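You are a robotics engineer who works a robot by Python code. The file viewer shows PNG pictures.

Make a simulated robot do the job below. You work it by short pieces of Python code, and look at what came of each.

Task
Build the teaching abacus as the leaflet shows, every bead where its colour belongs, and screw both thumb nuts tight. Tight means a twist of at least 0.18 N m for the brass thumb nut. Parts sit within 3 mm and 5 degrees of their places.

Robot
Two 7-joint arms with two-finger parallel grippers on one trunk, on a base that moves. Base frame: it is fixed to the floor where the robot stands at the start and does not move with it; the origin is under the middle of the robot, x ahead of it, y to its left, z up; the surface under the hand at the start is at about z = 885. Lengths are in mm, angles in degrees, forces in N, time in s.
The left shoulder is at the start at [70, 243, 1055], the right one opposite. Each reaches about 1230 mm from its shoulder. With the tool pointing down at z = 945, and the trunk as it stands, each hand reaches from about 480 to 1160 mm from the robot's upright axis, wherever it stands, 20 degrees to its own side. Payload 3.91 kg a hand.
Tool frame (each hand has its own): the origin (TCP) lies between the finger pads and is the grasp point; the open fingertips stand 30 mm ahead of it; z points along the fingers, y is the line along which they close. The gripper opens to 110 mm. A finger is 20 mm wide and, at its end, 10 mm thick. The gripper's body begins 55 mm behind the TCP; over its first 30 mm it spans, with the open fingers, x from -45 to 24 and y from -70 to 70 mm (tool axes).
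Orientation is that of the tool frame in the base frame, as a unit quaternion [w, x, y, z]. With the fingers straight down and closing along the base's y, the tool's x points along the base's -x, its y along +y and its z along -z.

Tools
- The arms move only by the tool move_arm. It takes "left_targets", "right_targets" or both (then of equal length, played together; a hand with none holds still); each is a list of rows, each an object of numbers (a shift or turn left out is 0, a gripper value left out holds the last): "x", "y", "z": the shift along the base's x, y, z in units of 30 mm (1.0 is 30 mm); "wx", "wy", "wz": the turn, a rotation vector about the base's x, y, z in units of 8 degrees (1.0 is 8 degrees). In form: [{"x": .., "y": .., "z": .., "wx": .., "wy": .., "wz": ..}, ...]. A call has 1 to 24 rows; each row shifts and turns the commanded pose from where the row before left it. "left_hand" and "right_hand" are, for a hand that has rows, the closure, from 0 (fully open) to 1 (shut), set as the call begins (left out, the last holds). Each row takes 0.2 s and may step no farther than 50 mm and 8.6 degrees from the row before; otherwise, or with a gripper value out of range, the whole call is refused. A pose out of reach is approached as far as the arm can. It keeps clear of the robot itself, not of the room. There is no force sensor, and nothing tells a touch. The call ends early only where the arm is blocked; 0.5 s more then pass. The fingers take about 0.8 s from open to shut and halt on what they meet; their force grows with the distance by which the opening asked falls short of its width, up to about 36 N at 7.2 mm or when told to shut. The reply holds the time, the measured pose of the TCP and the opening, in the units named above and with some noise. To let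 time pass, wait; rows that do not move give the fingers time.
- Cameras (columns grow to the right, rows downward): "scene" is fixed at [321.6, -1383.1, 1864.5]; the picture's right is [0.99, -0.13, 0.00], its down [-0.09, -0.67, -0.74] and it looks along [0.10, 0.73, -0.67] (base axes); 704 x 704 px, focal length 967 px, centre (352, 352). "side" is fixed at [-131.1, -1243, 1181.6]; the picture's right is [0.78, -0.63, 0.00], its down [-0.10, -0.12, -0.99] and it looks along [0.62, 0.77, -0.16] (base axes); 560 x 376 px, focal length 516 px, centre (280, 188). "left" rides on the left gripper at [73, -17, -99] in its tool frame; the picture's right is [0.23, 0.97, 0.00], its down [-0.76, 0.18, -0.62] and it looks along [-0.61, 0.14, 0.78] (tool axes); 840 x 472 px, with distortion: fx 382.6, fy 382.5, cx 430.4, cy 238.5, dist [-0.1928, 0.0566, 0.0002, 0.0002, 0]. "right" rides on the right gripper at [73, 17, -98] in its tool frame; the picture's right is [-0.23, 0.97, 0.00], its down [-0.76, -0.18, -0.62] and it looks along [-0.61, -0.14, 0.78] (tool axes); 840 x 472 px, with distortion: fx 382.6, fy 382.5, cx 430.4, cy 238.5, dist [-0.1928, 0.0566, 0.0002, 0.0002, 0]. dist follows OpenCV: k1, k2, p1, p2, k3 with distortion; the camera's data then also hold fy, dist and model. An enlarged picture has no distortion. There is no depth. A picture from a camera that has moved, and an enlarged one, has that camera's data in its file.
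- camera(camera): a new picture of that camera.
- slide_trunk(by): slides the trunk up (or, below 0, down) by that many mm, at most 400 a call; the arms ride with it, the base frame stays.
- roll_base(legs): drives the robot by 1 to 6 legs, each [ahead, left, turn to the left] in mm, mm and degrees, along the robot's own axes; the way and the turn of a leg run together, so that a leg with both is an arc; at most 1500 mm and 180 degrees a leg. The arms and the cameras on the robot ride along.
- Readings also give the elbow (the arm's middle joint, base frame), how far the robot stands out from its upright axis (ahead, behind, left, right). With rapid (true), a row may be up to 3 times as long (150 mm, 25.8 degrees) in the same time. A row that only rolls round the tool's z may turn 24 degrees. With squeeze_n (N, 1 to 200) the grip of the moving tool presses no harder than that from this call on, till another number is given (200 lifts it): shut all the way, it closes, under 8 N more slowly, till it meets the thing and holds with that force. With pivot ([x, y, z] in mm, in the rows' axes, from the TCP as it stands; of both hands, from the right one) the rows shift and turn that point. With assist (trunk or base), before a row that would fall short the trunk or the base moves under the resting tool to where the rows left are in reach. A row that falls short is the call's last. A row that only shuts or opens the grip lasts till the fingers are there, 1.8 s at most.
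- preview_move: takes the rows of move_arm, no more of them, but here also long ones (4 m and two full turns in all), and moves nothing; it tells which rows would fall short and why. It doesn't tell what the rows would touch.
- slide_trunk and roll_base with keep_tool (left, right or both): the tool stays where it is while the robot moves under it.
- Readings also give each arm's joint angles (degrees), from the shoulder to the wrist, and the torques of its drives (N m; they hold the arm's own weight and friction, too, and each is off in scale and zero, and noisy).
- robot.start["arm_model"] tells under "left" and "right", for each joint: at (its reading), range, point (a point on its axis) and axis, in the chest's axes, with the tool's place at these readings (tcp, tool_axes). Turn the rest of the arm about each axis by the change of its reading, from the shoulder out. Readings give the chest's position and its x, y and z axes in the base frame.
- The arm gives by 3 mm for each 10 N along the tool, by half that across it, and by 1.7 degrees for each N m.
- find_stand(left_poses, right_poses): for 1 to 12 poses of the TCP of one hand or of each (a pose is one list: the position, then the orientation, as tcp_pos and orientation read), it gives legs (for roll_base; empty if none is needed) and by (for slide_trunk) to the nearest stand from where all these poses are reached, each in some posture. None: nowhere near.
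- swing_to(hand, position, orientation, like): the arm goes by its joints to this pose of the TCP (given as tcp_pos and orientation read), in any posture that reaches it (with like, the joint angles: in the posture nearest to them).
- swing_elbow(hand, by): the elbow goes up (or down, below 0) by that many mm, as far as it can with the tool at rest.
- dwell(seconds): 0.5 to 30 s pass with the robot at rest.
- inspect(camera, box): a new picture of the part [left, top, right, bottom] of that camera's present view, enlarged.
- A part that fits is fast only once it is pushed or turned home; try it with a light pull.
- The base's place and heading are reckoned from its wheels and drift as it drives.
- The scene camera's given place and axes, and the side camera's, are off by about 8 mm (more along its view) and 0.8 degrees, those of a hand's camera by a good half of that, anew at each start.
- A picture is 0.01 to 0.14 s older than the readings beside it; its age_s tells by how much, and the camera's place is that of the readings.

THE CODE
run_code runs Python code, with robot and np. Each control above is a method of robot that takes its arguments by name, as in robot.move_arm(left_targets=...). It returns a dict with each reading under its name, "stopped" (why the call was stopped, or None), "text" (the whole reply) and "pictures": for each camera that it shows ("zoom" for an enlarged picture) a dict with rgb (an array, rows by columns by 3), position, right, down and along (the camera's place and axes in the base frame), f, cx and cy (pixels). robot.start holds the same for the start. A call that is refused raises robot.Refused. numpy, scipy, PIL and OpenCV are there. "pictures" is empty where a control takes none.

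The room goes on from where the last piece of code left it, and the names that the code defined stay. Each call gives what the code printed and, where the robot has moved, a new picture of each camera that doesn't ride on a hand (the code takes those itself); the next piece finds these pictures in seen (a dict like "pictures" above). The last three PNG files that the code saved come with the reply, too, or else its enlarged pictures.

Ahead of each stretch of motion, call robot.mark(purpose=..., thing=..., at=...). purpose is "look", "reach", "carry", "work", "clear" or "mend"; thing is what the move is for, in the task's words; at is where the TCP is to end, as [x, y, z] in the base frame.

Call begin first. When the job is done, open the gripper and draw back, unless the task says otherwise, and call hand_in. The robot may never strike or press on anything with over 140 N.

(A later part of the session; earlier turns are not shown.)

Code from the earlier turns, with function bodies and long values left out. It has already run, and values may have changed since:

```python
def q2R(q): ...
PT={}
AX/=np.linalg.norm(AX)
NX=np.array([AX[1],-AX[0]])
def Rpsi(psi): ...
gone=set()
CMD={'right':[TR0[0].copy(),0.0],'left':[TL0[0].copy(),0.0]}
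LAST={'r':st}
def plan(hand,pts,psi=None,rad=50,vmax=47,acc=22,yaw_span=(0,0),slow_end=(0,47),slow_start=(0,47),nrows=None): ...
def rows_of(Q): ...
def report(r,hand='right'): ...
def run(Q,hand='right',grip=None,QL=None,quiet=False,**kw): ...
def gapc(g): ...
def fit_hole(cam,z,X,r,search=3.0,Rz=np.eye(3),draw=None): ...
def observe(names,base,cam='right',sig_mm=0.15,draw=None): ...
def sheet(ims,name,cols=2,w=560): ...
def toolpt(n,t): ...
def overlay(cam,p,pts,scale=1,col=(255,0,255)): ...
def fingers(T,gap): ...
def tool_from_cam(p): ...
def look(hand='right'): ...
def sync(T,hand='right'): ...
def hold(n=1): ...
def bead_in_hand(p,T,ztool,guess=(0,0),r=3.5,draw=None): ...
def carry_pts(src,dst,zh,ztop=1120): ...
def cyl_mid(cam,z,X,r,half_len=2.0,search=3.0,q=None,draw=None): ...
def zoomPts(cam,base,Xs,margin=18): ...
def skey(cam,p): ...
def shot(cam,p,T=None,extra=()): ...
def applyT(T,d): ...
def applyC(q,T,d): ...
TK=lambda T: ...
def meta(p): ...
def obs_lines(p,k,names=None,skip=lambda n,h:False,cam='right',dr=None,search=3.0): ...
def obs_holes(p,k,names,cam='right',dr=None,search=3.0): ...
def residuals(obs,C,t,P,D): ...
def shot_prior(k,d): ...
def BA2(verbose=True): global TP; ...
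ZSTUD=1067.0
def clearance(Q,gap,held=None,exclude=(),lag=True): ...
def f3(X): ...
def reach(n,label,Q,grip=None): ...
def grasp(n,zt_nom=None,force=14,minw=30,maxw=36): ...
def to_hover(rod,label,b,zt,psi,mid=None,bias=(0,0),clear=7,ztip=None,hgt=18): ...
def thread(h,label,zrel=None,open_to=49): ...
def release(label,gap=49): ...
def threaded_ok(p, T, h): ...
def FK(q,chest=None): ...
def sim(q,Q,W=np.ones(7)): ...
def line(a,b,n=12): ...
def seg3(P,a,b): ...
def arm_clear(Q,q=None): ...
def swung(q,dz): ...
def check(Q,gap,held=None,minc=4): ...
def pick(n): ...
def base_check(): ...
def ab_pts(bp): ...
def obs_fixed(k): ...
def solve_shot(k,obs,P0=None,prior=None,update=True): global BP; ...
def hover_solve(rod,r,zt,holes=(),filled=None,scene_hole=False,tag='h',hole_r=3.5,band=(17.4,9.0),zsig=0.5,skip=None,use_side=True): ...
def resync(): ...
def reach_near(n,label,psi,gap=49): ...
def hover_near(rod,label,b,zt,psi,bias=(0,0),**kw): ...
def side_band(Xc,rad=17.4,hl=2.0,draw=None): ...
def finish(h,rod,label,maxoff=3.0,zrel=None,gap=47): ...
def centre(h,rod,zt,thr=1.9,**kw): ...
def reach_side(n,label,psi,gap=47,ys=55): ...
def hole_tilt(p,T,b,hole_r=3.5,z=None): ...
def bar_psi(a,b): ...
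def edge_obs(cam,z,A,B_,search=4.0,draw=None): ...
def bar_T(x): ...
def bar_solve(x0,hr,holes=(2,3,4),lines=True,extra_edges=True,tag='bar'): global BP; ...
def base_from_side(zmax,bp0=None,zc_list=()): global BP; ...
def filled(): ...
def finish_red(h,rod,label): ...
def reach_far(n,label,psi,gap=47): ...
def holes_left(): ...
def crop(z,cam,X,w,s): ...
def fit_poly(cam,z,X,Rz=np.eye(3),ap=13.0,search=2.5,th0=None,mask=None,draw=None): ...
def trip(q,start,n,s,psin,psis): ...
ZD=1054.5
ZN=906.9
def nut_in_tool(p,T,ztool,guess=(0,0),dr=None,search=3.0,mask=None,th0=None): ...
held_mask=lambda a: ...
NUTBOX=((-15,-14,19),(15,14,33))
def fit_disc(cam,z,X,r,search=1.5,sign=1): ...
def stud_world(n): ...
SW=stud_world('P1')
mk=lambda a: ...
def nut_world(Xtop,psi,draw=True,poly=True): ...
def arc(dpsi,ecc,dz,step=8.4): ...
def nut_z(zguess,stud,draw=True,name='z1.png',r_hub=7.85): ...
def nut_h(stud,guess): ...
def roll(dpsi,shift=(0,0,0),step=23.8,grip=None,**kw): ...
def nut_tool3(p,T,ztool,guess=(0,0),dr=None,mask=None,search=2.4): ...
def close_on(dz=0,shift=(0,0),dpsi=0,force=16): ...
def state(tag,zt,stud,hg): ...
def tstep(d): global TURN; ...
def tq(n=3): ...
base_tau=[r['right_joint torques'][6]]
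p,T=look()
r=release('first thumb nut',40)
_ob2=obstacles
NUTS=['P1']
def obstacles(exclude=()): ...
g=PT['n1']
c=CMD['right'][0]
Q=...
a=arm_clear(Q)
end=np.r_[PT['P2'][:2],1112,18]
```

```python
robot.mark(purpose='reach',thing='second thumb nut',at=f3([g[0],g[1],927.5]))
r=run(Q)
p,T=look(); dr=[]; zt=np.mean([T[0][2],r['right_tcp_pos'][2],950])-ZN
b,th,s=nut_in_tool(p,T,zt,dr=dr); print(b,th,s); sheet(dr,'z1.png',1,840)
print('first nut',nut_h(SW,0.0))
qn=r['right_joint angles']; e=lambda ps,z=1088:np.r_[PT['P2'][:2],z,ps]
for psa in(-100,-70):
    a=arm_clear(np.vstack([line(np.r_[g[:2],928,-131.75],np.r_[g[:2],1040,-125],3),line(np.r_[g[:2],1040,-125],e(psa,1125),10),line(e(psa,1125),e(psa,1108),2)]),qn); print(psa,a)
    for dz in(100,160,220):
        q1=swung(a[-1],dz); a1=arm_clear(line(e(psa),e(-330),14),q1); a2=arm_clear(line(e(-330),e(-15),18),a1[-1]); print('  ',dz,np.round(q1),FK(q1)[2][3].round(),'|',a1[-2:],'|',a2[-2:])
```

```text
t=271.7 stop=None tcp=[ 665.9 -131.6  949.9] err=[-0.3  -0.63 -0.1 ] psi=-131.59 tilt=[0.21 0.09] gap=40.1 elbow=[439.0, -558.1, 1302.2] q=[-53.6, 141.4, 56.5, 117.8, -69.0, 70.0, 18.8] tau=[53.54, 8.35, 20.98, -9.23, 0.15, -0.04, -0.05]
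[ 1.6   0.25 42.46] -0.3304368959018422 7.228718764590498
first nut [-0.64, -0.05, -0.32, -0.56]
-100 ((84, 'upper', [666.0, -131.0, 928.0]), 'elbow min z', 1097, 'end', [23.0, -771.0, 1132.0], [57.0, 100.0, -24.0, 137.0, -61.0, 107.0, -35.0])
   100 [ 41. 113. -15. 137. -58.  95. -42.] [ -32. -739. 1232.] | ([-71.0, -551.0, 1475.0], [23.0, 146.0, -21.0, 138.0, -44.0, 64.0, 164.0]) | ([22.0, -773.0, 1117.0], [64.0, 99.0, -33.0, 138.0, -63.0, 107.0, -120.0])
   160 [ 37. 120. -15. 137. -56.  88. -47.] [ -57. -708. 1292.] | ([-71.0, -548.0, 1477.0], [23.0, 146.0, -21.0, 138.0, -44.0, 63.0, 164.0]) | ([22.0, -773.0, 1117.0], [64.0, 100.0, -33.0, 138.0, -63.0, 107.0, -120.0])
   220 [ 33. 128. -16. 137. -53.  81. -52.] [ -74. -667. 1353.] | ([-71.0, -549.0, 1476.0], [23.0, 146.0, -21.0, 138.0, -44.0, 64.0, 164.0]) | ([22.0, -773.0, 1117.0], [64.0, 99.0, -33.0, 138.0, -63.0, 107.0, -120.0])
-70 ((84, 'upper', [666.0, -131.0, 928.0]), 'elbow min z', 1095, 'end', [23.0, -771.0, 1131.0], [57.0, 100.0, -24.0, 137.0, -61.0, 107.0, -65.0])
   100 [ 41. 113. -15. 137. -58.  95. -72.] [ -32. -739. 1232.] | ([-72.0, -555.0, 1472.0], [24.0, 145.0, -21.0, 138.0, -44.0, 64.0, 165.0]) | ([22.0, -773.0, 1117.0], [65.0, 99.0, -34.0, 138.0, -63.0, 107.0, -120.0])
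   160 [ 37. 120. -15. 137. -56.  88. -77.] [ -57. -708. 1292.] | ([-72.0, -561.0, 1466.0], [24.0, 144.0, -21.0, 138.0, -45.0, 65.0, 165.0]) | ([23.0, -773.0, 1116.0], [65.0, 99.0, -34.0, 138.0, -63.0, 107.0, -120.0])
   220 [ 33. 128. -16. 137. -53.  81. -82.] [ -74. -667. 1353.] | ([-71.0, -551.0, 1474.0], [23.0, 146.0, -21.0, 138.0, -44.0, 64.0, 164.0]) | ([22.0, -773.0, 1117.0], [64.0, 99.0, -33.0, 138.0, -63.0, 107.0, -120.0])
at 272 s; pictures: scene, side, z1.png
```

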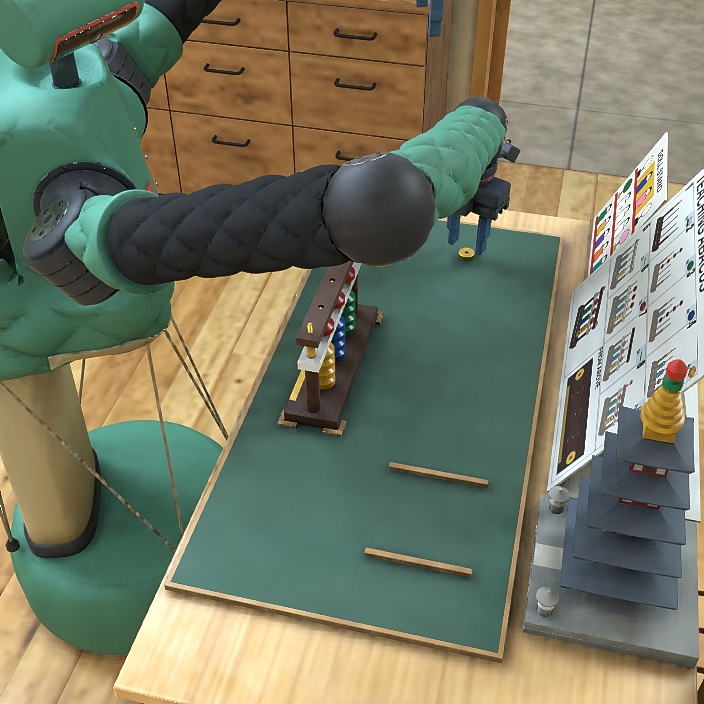

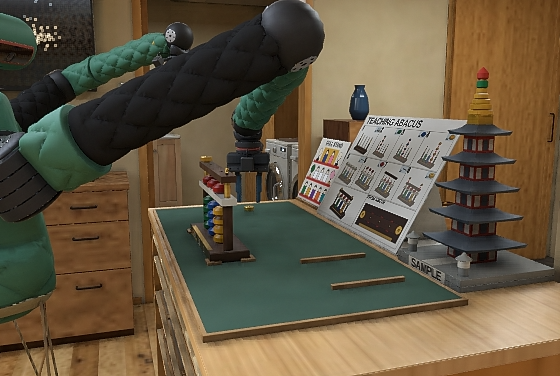

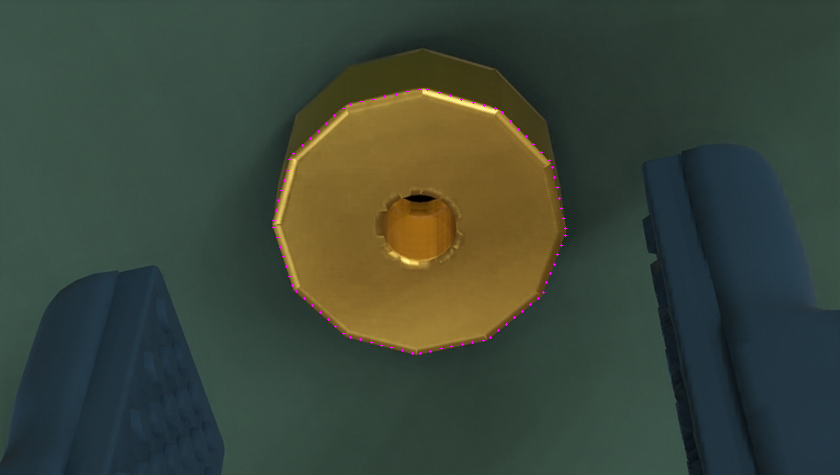

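```python
c,ps=CMD['right']; d=T[1]@np.r_[b[:2],0]*0.7
r=run(plan('right',[(c[0]+d[0],c[1]+d[1],c[2]-10),(c[0]+d[0],c[1]+d[1],927.8)],ps,rad=6,vmax=14,acc=10,slow_end=(6,7)))
p,T=look(); zs_=[r['right_tcp_pos'][2],T[0][2]]
r=run(hold(1),grip=1.0,squeeze_n=16)
p,T=look(); zs_+=[r['right_tcp_pos'][2],T[0][2]]; zt=np.mean(zs_)-ZN
dr=[]; b,th,s=nut_in_tool(p,T,zt,dr=dr,mask=held_mask); print(zs_,b,th,s); sheet(dr,'z3.png',1,840); gone.add('n1')
assert 23<r['right_finger_gap']<28
SW2=stud_world('P2'); print('stud',SW2,PT['P2'])
NB=b.copy(); psi=-105.0
dst=SW2[:2]-(Rpsi(psi)@np.r_[NB[:2],0])[:2]+[-0.5,0.8]; c=CMD['right'][0]; zh=ZSTUD+9+12+NB[2]
Q=plan('right',[(c[0],c[1],1030),(*(dst+NX*70+AX*70),zh+20),(*dst,zh+18),(*dst,zh)],psi,rad=[80,50,15],vmax=42,slow_start=(8,12),slow_end=(12,9),yaw_span=(30,30)); check(Q,27,NUTBOX)
print(robot.preview_move(right_targets=rows_of(Q))['text'])
robot.mark(purpose='carry',thing='second thumb nut',at=f3([*dst,ZD+4+12+NB[2]]))
r=run(Q)
NW=nut_world(np.r_[SW2[:2],zh-NB[2]],psi); print('nut',NW,'off',SW2[:2]-NW[:2]-[0.23,0.39],'gap',NW[2]-12-SW2[2])
```

```text
t=272.7 stop=None tcp=[ 665.8 -130.   927.5] err=[-1.27  0.25 -0.3 ] psi=-131.69 tilt=[0.21 0.09] gap=40.1 elbow=[444.4, -549.3, 1294.2] q=[-54.7, 142.0, 55.3, 118.0, -70.4, 68.1, 19.6] tau=[53.3, 7.2, 19.96, -8.46, 0.04, -0.17, -0.06]
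t=274.1 stop=None tcp=[ 665.9 -130.1  927.4] err=[-1.17  0.15 -0.4 ] psi=-131.59 tilt=[-0.05  0.1 ] gap=25.5 elbow=[444.4, -550.1, 1294.4] q=[-54.7, 142.1, 55.2, 117.9, -70.2, 68.3, 19.5] tau=[53.24, 7.25, 20.32, -7.99, -0.01, -0.16, -0.04]
[927.5, np.float64(928.0908195375682), 927.4, np.float64(927.922812248247)] [-0.33  0.11 20.83] 0.823437271143991 6.068976616533986
stud top z 1067.34 side lat [0.48 2.72] scene lat [0.71 2.85] disc [-0.7  0.1] disc along -0.3 lat 0.64
stud [ 380.27 -462.82 1067.34] [ 380.83 -462.83 1064.91]
rows 16 hand (7.8, 'held', [380.0, -462.0, 1109.0, -105.0]) arm ((85, 'upper', [667.0, -130.0, 928.0]), 'elbow min z', 1100)
right hand would fall short: row 14 (row 14: joint 6 at its end (1 is at the shoulder); short by 10.0 mm and 0.0 degrees; another posture of the arm reaches the last pose; with assist the robot looks for a place from which the rows are in reach)
t=279.3 stop=None tcp=[ 399.1 -452.7 1126.4] err=[19.36  8.97 17.57] psi=-105.37 tilt=[-0.23  0.11] gap=25.4 elbow=[99.2, -781.0, 1085.1] q=[2.5, 90.7, 36.7, 135.4, -59.5, 115.8, -21.9] tau=[15.36, 34.67, 15.84, -9.36, 0.11, -0.17, -0.04]
scene vs side lateral 0.23 hole r 3.24 e 1.12 hub r 7.72 zb [np.float64(1075.99), np.float64(1076.63)]
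nut [ 382.14 -461.07 1088.31] off [-2.11 -2.15] gap 8.970000000000027
at 279 s; pictures: scene, side, z3.png, z2.png, z1.png
```

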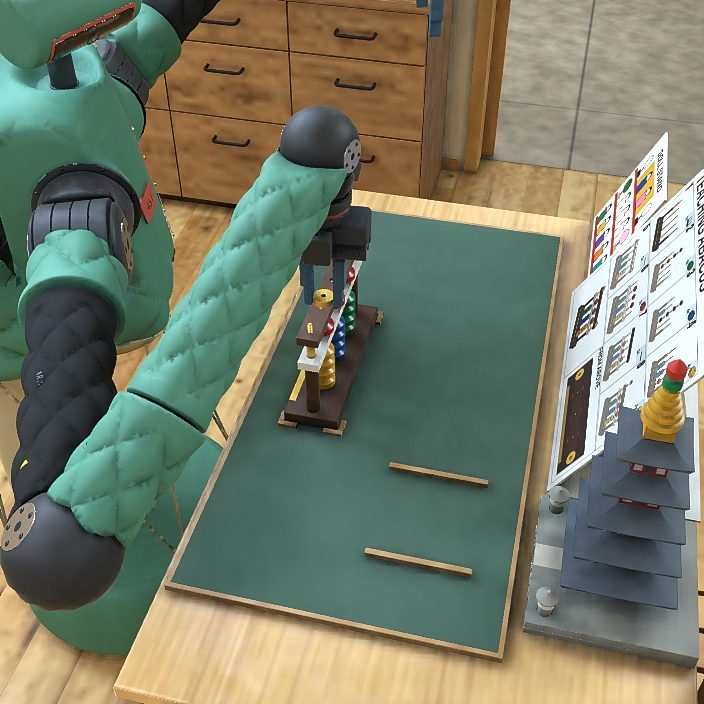

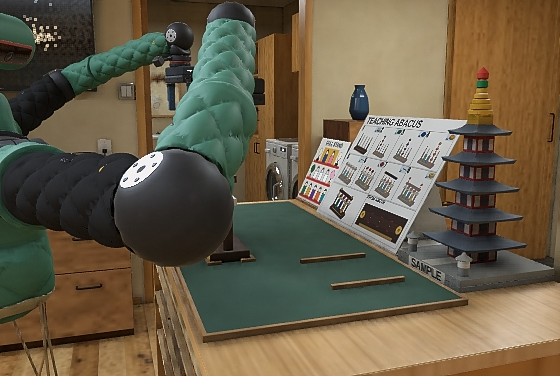

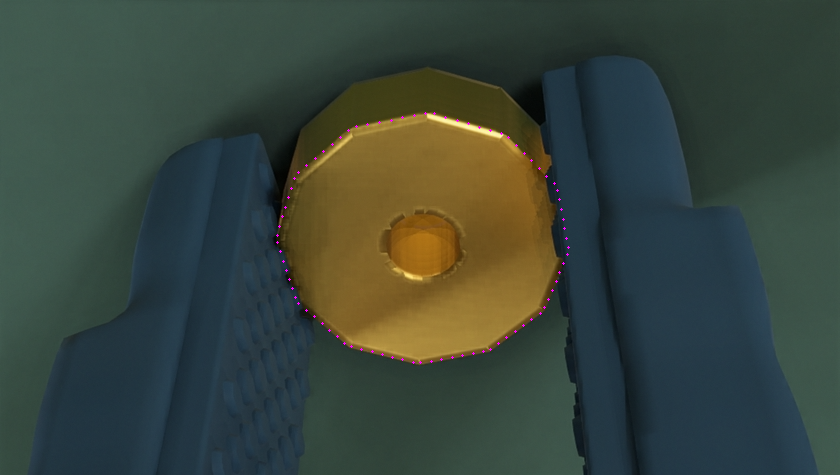

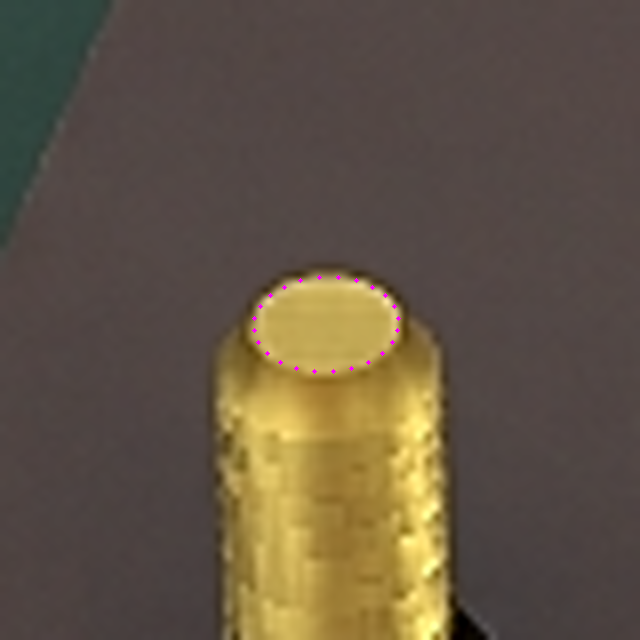

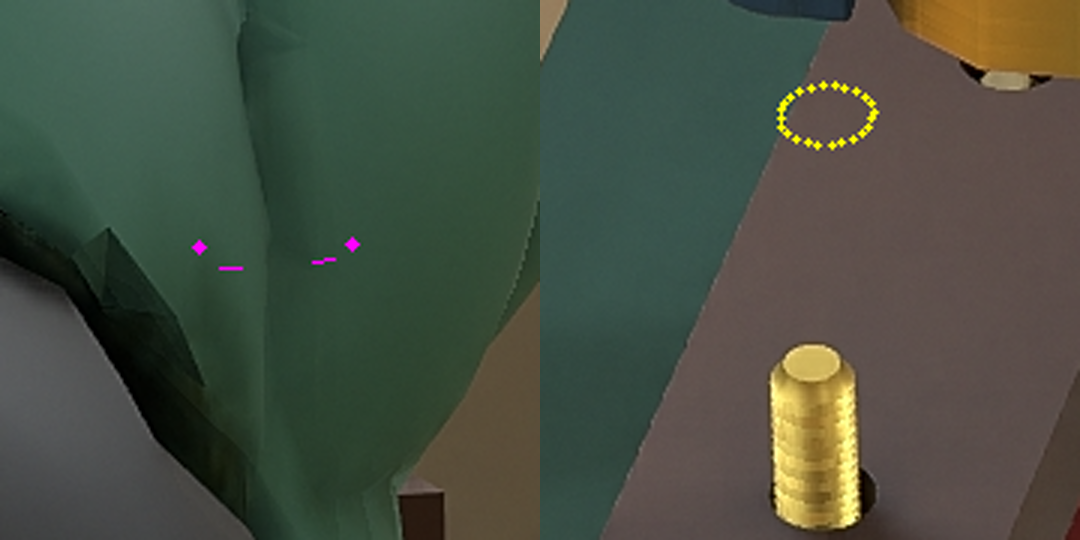

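```python
print(r['text'])
robot.mark(purpose='mend',thing='second thumb nut',at=f3(r['right_tcp_pos']))
r=robot.swing_elbow(hand='right',by=170); LAST['r']=r
p,T=look(); CMD['right']=[(np.array(r['right_tcp_pos'])+T[0])/2,-105.2]; report(r); print(r['text'])
Q=plan('right',[(*dst,CMD['right'][0][2]-3),(*dst,zh+2)],-105,rad=10,vmax=14,acc=8,slow_end=(6,6))
print(robot.preview_move(right_targets=rows_of(Q))['text'])
```

```text
t: 279.3
left_tcp_pos: [651.0, 202.4, 1187.9]
left_orientation: [-0.001, 0.001, 1.0, 0.0]
left_finger_gap: 110.1
left_joint angles: [118.5, 48.5, -88.2, 109.6, -64.1, 104.7, -115.2]
left_joint torques: [33.51, -10.66, 17.88, -3.72, -0.21, 0.19, 0.42]
left_elbow: [409.1, 621.3, 1238.5]
right_tcp_pos: [399.1, -452.7, 1126.4]
right_orientation: [-0.002, 0.795, 0.606, -0.001]
right_finger_gap: 25.4
right_joint angles: [2.5, 90.7, 36.7, 135.4, -59.5, 115.8, -21.9]
right_joint torques: [15.36, 34.67, 15.84, -9.36, 0.11, -0.17, -0.04]
right_elbow: [99.2, -781.0, 1085.1]
right hand out of reach, approached as far as the arm can: row 14 (row 14: joint 6 at its end (1 is at the shoulder); short by 10.0 mm and 0.0 degrees)
right joints allow a turn about the tool's z of: [190.0, -150.0]
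trunk travel left (down, up): [-500.0, 440.0]
robot x, y, heading: [1.8, 3.2, 0.1]
stands out: [710.0, 270.0, 703.0, 869.0]
chest position: [7.7, -1.8, 1055.3]
chest axes: [[1.0, 0.0, -0.0064], [0.0, 1.0, 0.0017], [0.0064, -0.0017, 1.0]]
t=282.1 stop=None tcp=[ 399.6 -453.1 1126.1] err=[0.24 0.63 0.09] psi=-105.37 tilt=[-0.21  0.27] gap=25.4 elbow=[-14.0, -740.0, 1250.7] q=[32.4, 113.3, -4.9, 135.2, -55.3, 95.1, -35.5] tau=[7.05, 27.72, 17.46, -12.34, 0.24, 0.06, -0.06]
t: 282.1
left_tcp_pos: [651.4, 201.8, 1188.4]
left_orientation: [-0.001, 0.001, 1.0, 0.001]
left_finger_gap: 110.1
left_joint angles: [118.5, 48.3, -88.2, 109.4, -64.1, 104.8, -115.2]
left_joint torques: [35.14, -9.97, 17.18, -4.52, -0.27, 0.23, 0.34]
left_elbow: [412.6, 622.4, 1240.6]
right_tcp_pos: [399.6, -453.1, 1126.1]
right_orientation: [-0.003, 0.795, 0.606, 0.0]
right_finger_gap: 25.4
right_joint angles: [32.4, 113.3, -4.9, 135.2, -55.3, 95.1, -35.5]
right_joint torques: [7.05, 27.72, 17.46, -12.34, 0.24, 0.06, -0.06]
right_elbow: [-14.0, -740.0, 1250.7]
trunk travel left (down, up): [-500.0, 440.0]
robot x, y, heading: [1.8, 3.2, 0.1]
stands out: [711.0, 270.0, 702.0, 841.0]
chest position: [6.0, -1.5, 1053.1]
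chest axes: [[1.0, 0.0, -0.006], [0.0, 1.0, 0.0017], [0.006, -0.0017, 1.0]]
every row is in reach
at 282 s; pictures: scene, side
```

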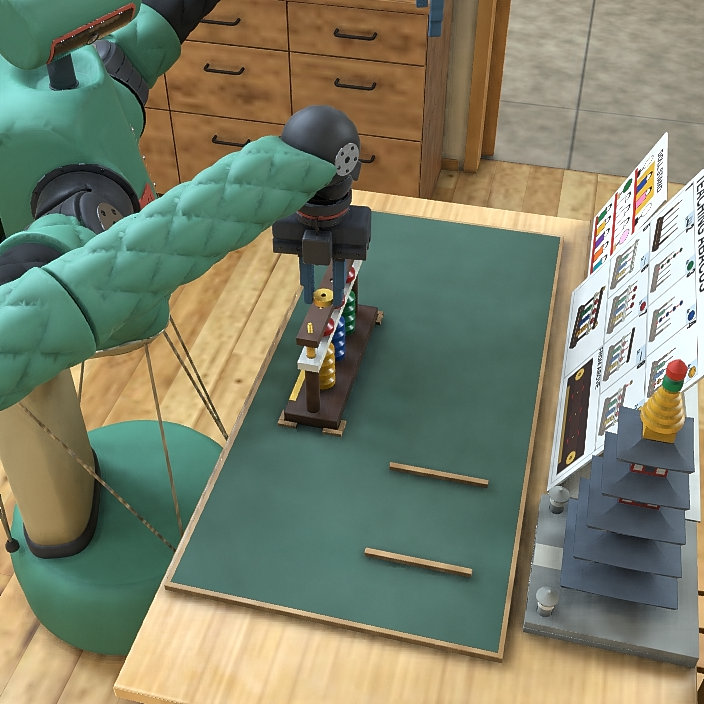

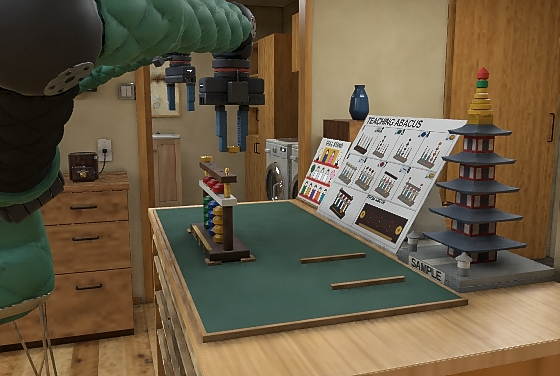

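```python
_run=run
def run(Q,hand='right',**kw):
    rows=rows_of(Q)
    if not kw.get('rapid') and np.abs(np.diff(Q,axis=0)).max()>0:
        t=robot.preview_move(**{hand+'_targets':rows[:24]})['text']
        if 'every row is in reach' not in t: raise RuntimeError('not moved: '+t)
    return _run(Q,hand,**kw)
robot.mark(purpose='carry',thing='second thumb nut',at=f3([*dst,ZD+4+12+NB[2]]))
r=run(Q)
p,T=look(); g0=(np.array(r['right_tcp_pos'])+T[0])/2+T[1]@NB
NW=nut_world(g0,psi); print('nut',NW,'off',SW2[:2]-NW[:2]-[0.23,0.39],'gap',NW[2]-12-SW2[2])
```

```text
t=283.2 stop=None tcp=[ 378.  -462.3 1111.5] err=[-1.74 -0.63  0.67] psi=-105.37 tilt=[-0.23  0.11] gap=25.4 elbow=[-35.7, -740.2, 1239.9] q=[40.1, 113.9, -12.9, 137.5, -56.1, 95.1, -36.6] tau=[4.81, 25.42, 16.15, -12.38, 0.19, -0.08, -0.01]
scene vs side lateral -0.09 hole r 3.38 e 0.22 hub r 7.67 zb [np.float64(1078.24), np.float64(1078.19)]
nut [ 378.89 -462.52 1090.22] off [ 1.15 -0.69] gap 10.875000000000227
at 283 s; pictures: scene, side, z1.png
```

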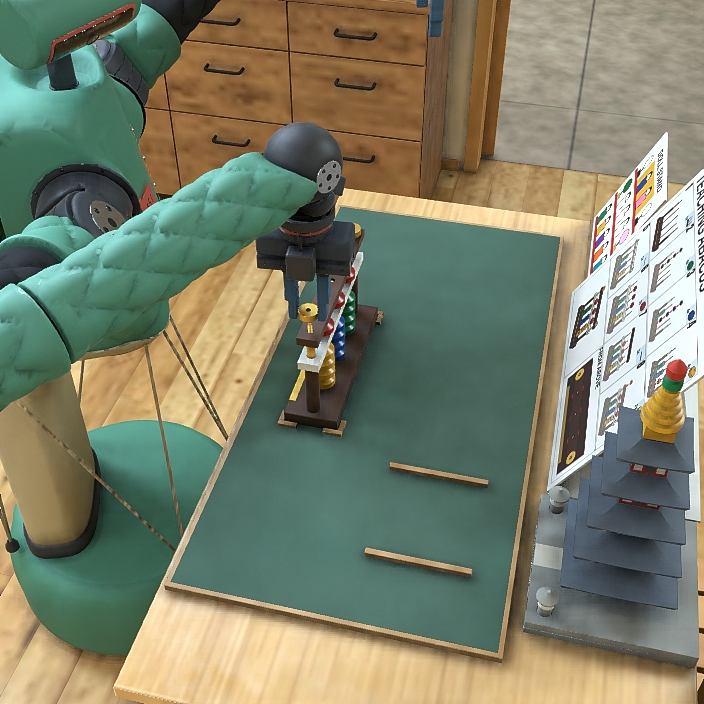

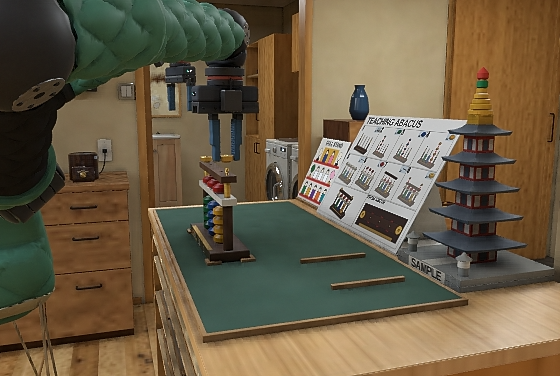

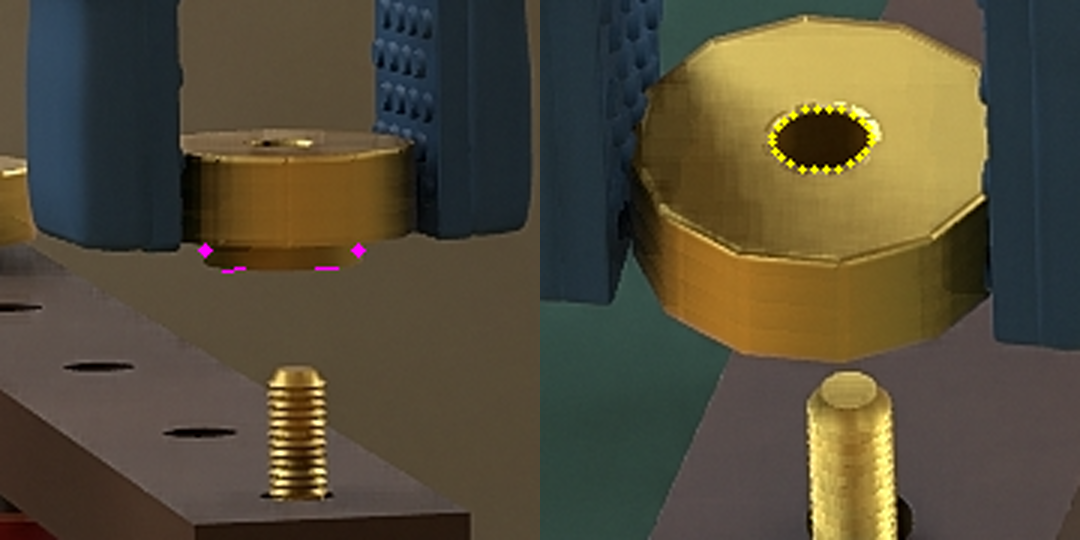

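```python
c,ps=CMD['right']
r=run(plan('right',[(c[0]+1.0,c[1]-0.6,c[2]-4),(c[0]+1.0,c[1]-0.6,c[2]-8.6)],rad=2,vmax=5,acc=4),quiet=True)
NW=nut_world(NW+[1,-0.6,-8.6],psi); off=SW2[:2]-NW[:2]-[0.23,0.39]; print('nut',NW,'off',off,'gap',NW[2]-12-SW2[2])
if np.linalg.norm(off)<1.0:
    c,ps=CMD['right']; dz=NW[2]-12-(ZD+4.0)
    r=run(plan('right',[(c[0]+off[0]*0.85,c[1]+off[1]*0.85,c[2]-1.2),(c[0]+off[0]*0.85,c[1]+off[1]*0.85,c[2]-dz)],rad=0.6,vmax=2.5,acc=2))
    NW=nut_world(NW+[off[0],off[1],-dz],psi); print('nut',NW,'off',SW2[:2]-NW[:2]-[0.23,0.39],'above bar',NW[2]-12-ZD)
    p,T=look(); print(NB,nut_in_tool(p,T,NB[2],guess=NB[:2],mask=mk,search=0.9))
```

```text
scene vs side lateral -0.08 hole r 3.36 e 0.26 hub r 7.68 zb [np.float64(1069.99), np.float64(1069.92)]
nut [ 379.06 -463.61 1081.95] off [0.98 0.4 ] gap 2.615000000000009
at 284 s; pictures: scene, side, z1.png
```

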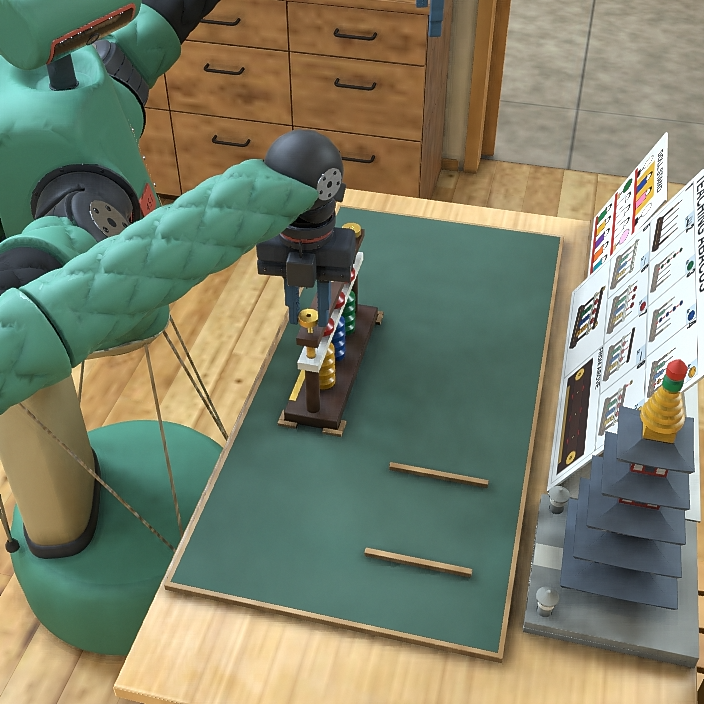

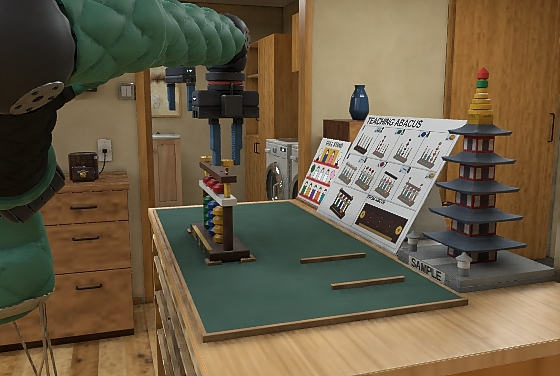

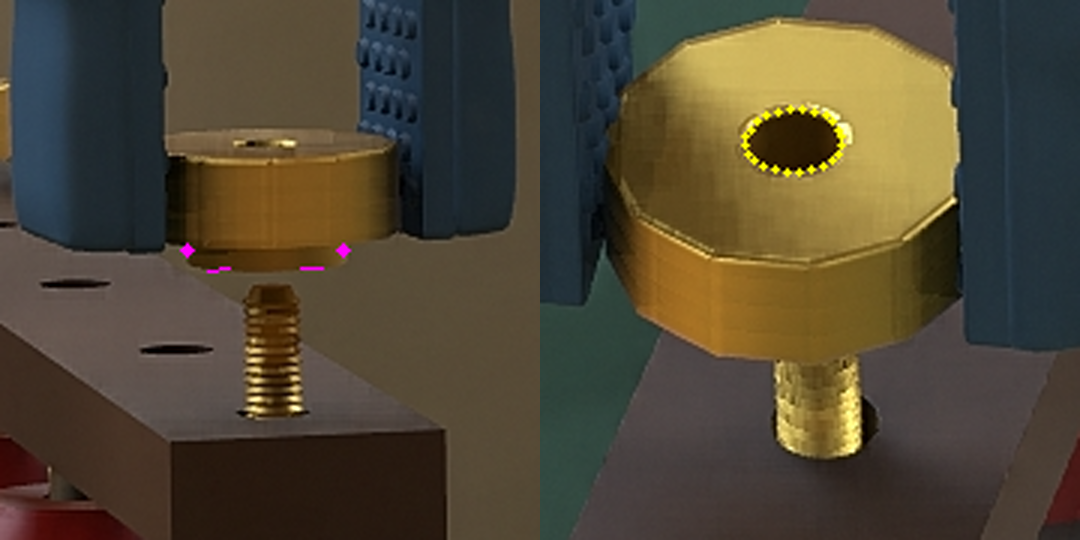

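```python
c,ps=CMD['right']; dz=NW[2]-12-(ZD+4.0)
r=run(plan('right',[(c[0]+0.9,c[1]+0.35,c[2]-1.2),(c[0]+0.9,c[1]+0.35,c[2]-dz)],rad=0.6,vmax=2.2,acc=2))
NW=nut_world(NW+[0.9,0.4,-dz],psi); print('nut',NW,'off',SW2[:2]-NW[:2]-[0.23,0.39],'above bar',NW[2]-12-ZD)
p,T=look(); print(NB,nut_in_tool(p,T,NB[2],guess=NB[:2],mask=mk,search=0.9))
```

```text
t=285.8 stop=None tcp=[ 379.  -462.3 1091.5] err=[-2.64 -0.38  0.73] psi=-105.02 tilt=[-0.23  0.11] gap=24.5 elbow=[-39.7, -738.8, 1232.7] q=[41.0, 113.5, -16.1, 138.6, -58.1, 93.5, -37.0] tau=[3.03, 24.35, 16.31, -10.0, 0.62, 0.18, -0.07]
scene vs side lateral -0.21 hole r 3.4 e 0.25 hub r 7.69 zb [np.float64(1058.42), np.float64(1058.39)]
nut [ 379.77 -462.82 1070.41] off [ 0.27 -0.39] above bar 3.9050000000002
[-0.33  0.11 20.83] (array([ 0.33,  0.12, 20.83]), np.float64(11.805221601414509), np.float64(6.3731243094915095))
at 286 s; pictures: scene, side, z1.png
```

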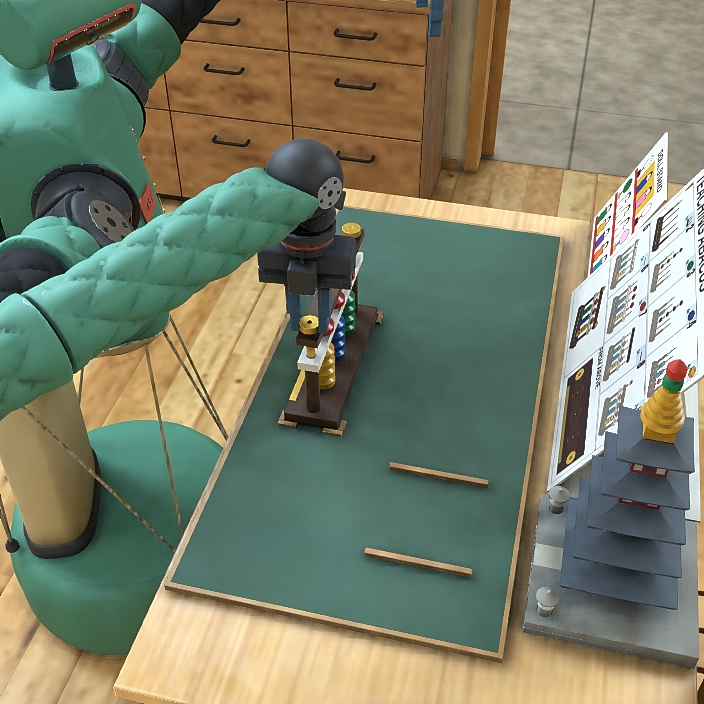

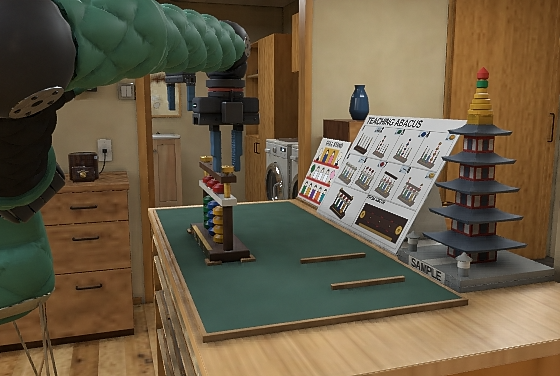

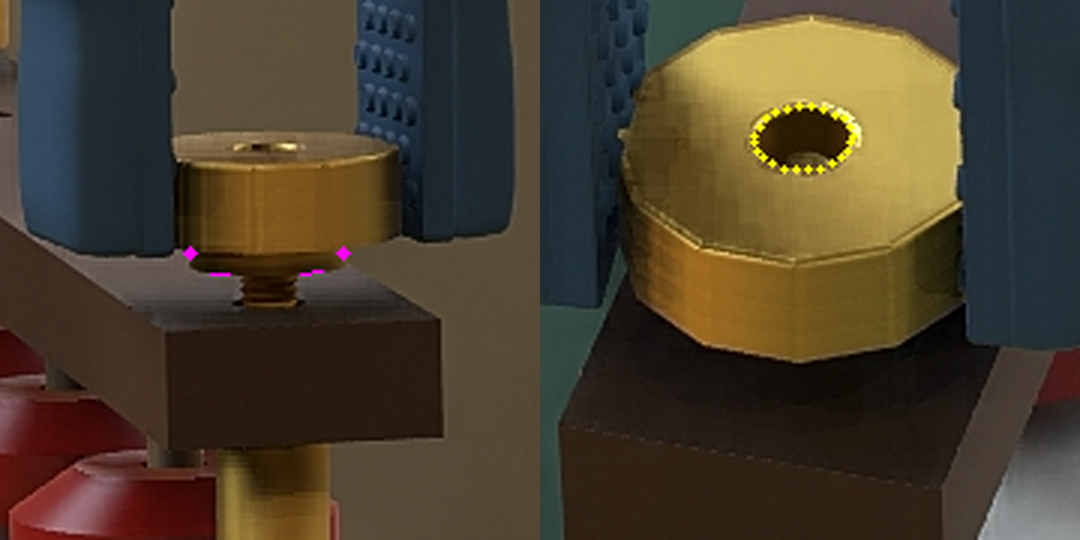

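```python
c,ps=CMD['right']
for d in (-210,-220,-228):
    n=int(np.ceil(abs(d)/23.8))
    Q=np.array([np.r_[c,ps+d*i/n] for i in range(n+1)])
    print(d, robot.preview_move(right_targets=rows_of(Q))['text'])
```

```text
-210 every row is in reach
-220 every row is in reach
-228 every row is in reach
at 286 s; pictures: scene, side
```

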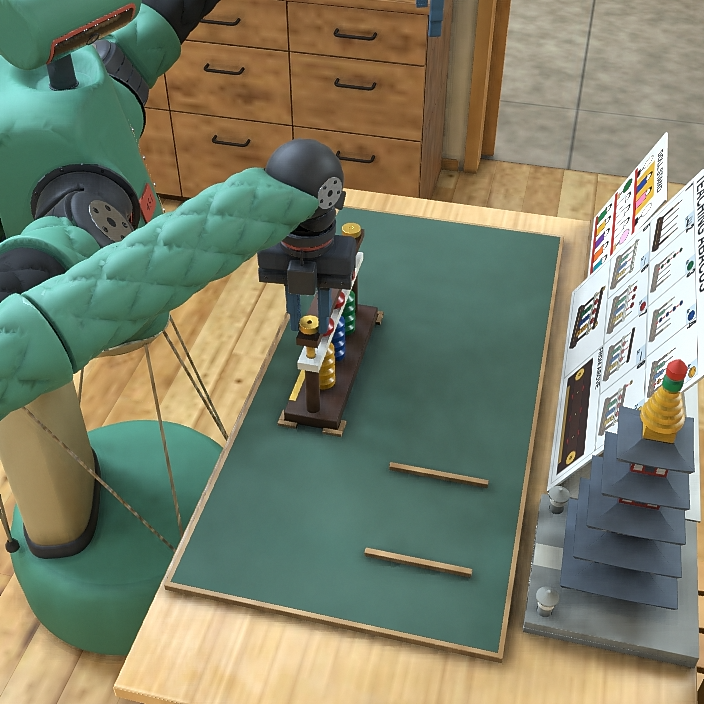

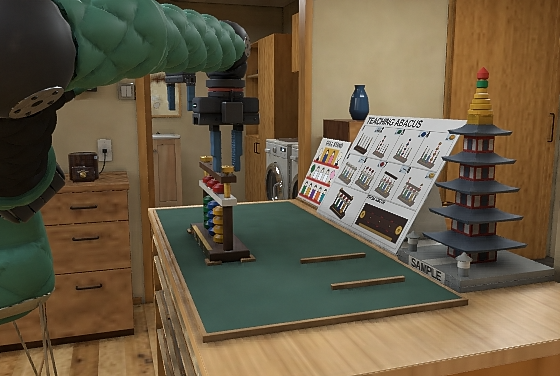

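```python
TURN=0
c,ps=CMD['right']
Q=np.array([np.r_[c,ps-222*i/10] for i in range(11)])
print(clearance(Q,24.5), arm_clear(Q))
robot.mark(purpose='work',thing='second thumb nut',at=f3(c+[0,0,-0.6]))
r=roll(-222,shift=(0,0,-0.6),quiet=True); TURN+=222
report(r,'right')
b,th=state('s1',20.6,SW2,3.3)
nut_z(ZD+10,SW2)
print(r['text'])
```

```text
(6.3, 'tip-1', [382.0, -462.0, 1091.0, -327.0]) ((158, 'fore2', [382.0, -462.0, 1091.0]), 'elbow min z', 1231, 'end', [-72.0, -562.0, 1467.0], [23.0, 145.0, -20.0, 138.0, -44.0, 65.0, 163.0])
t=288.4 stop=None tcp=[ 378.6 -462.5 1091.1] err=[-3.04 -0.58  0.93] psi=32.63 tilt=[ 0.28 -0.16] gap=24.5 elbow=[-84.3, -547.1, 1476.9] q=[24.4, 147.1, -20.6, 138.8, -42.8, 63.7, 161.3] tau=[0.59, 19.98, 12.23, -13.0, 1.11, 0.06, -0.15]
s1 turn 222 gap 24.5 nut in tool [ 0.2   0.15 20.6 ] 11.8 height [2.75, 3.27, 3.22, 3.4] tau567 [1.11, 0.06, -0.15] j7 161.3
t: 288.4
left_tcp_pos: [650.4, 203.6, 1189.4]
left_orientation: [-0.001, 0.001, 1.0, 0.0]
left_finger_gap: 110.1
left_joint angles: [118.4, 48.4, -88.3, 109.5, -64.1, 104.7, -115.2]
left_joint torques: [34.54, -12.05, 18.75, -4.89, -0.18, 0.25, 0.55]
left_elbow: [409.4, 622.9, 1238.9]
right_tcp_pos: [378.6, -462.5, 1091.1]
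right_orientation: [0.002, -0.281, 0.96, -0.002]
right_finger_gap: 24.5
right_joint angles: [24.4, 147.1, -20.6, 138.8, -42.8, 63.7, 161.3]
right_joint torques: [0.59, 19.98, 12.23, -13.0, 1.11, 0.06, -0.15]
right_elbow: [-84.3, -547.1, 1476.9]
right joints allow a turn about the tool's z of: [10.0, -360.0]
trunk travel left (down, up): [-500.0, 440.0]
robot x, y, heading: [1.8, 3.2, 0.1]
stands out: [711.0, 270.0, 703.0, 638.0]
chest position: [5.2, -0.4, 1055.9]
chest axes: [[1.0, 0.0, -0.0054], [0.0, 1.0, 0.0004], [0.0054, -0.0004, 1.0]]
at 288 s; pictures: scene, side, z1.png
```

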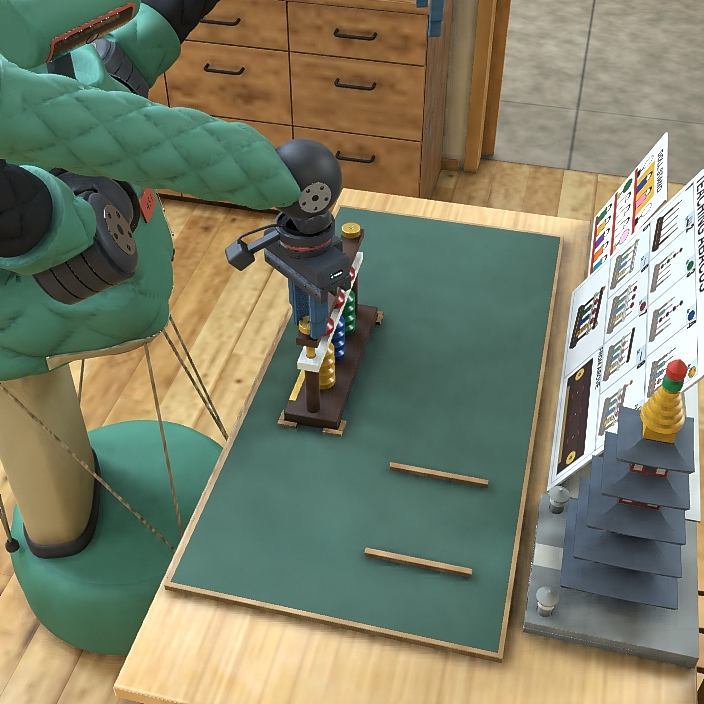

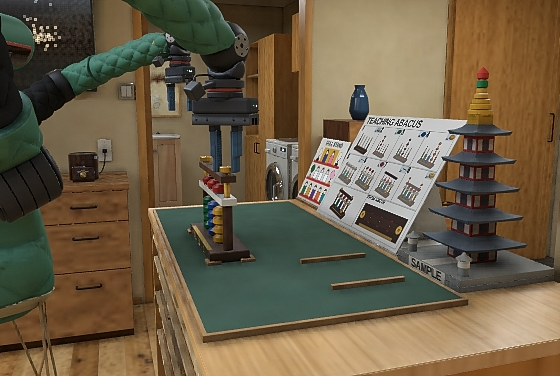

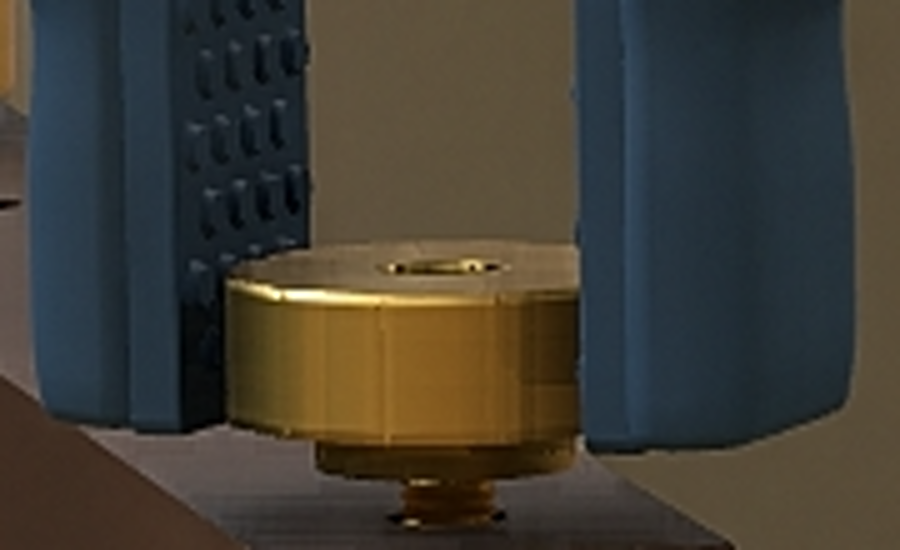

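```python
r=release('second thumb nut',36)
report(r,'right')
b,th=state('open',20.6,SW2,3.3)
c,ps=CMD['right']
for d in (315,360):
    n=int(np.ceil(abs(d)/23.8))
    Q=np.array([np.r_[c,ps+d*i/n] for i in range(n+1)])
    print(d, robot.preview_move(right_targets=rows_of(Q))['text'], clearance(Q,36), arm_clear(Q))
```

```text
t=289.5 stop=None tcp=[ 379.1 -463.  1091.1] err=[-2.54 -1.08  0.93] psi=32.77 tilt=[0.11 0.03] gap=35.6 elbow=[-80.7, -546.6, 1477.7] q=[24.2, 147.1, -20.5, 138.8, -42.7, 63.6, 161.1] tau=[1.81, 20.54, 12.14, -16.47, 0.07, 0.01, -0.13]
open turn 222 gap 35.6 nut in tool [ 0.05 -0.52 20.6 ] 7.4 height [2.82, 3.2, 3.19, 3.19] tau567 [0.07, 0.01, -0.13] j7 161.1
315 every row is in reach (5.7, 'tip1', [382.0, -462.0, 1090.0, -12.0]) ((146, 'fore2', [382.0, -462.0, 1090.0]), 'elbow min z', 1117, 'end', [27.0, -775.0, 1117.0], [62.0, 99.0, -31.0, 138.0, -63.0, 107.0, -123.0])
360 every row is in reach (5.7, 'tip1', [382.0, -462.0, 1090.0, 31.0]) ((145, 'fore2', [382.0, -462.0, 1090.0]), 'elbow min z', 1110, 'end', [31.0, -776.0, 1110.0], [66.0, 98.0, -34.0, 138.0, -63.0, 108.0, -167.0])
at 290 s; pictures: scene, side, 941_zoom.png, 942_zoom.png
```

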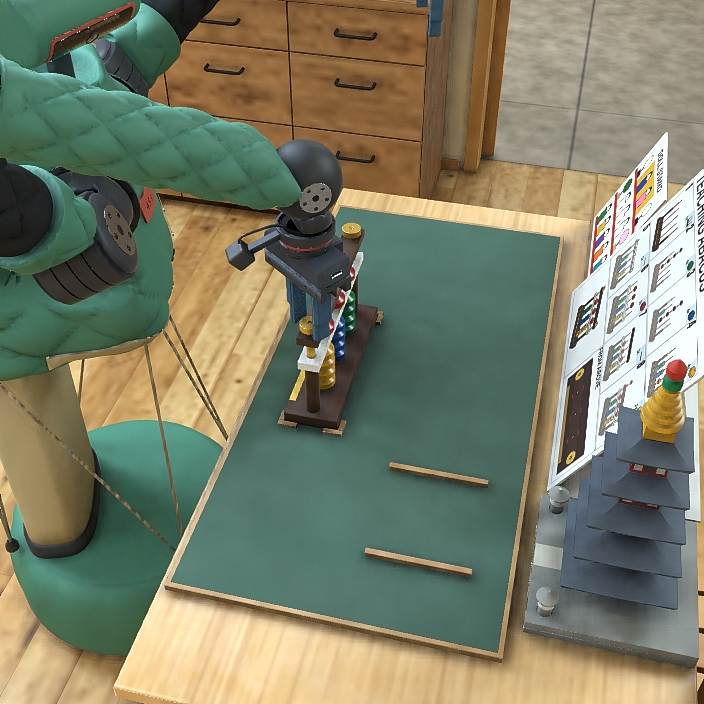

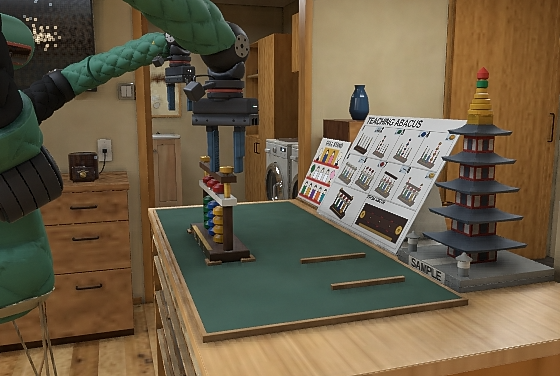

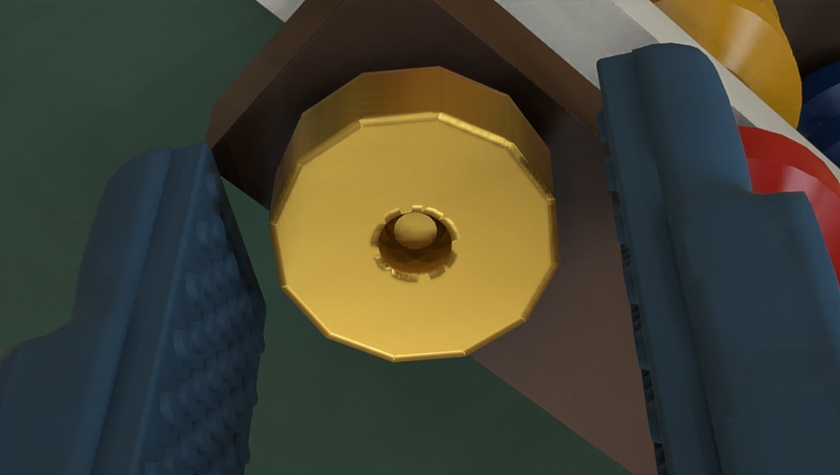

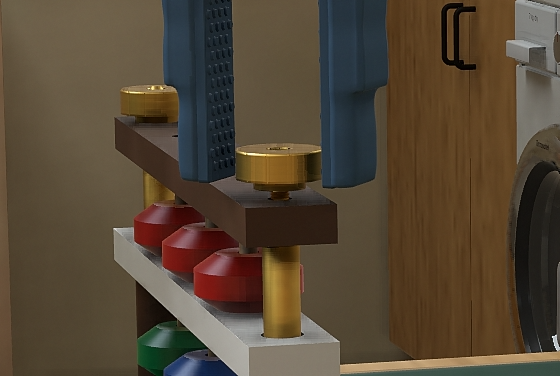

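```python
robot.mark(purpose='reach',thing='second thumb nut',at=f3(CMD['right'][0]))
r=roll(315,quiet=True)
report(r,'right')
p,T=look(); dr=[]
b,th,s=nut_in_tool(p,T,20.6,search=2.5,dr=dr)
print(b,th,s, 'world off',(T[1]@np.r_[b[:2],0]).round(2))
sheet(dr,'z1.png',1,840) if dr else None
```

```text
t=292.9 stop=None tcp=[ 378.8 -463.9 1090. ] err=[-2.84 -1.98 -0.17] psi=-11.93 tilt=[0.01 0.11] gap=35.6 elbow=[25.8, -780.9, 1117.5] q=[62.8, 99.3, -29.9, 138.8, -61.4, 107.5, -121.7] tau=[8.46, 16.0, 16.31, -9.85, 0.01, 0.06, -0.06]
[-0.84  0.87 20.6 ] -7.300092380830275 6.432727496488623 world off [ 1.    0.67 -0.01]
at 293 s; pictures: scene, side, z1.png
```

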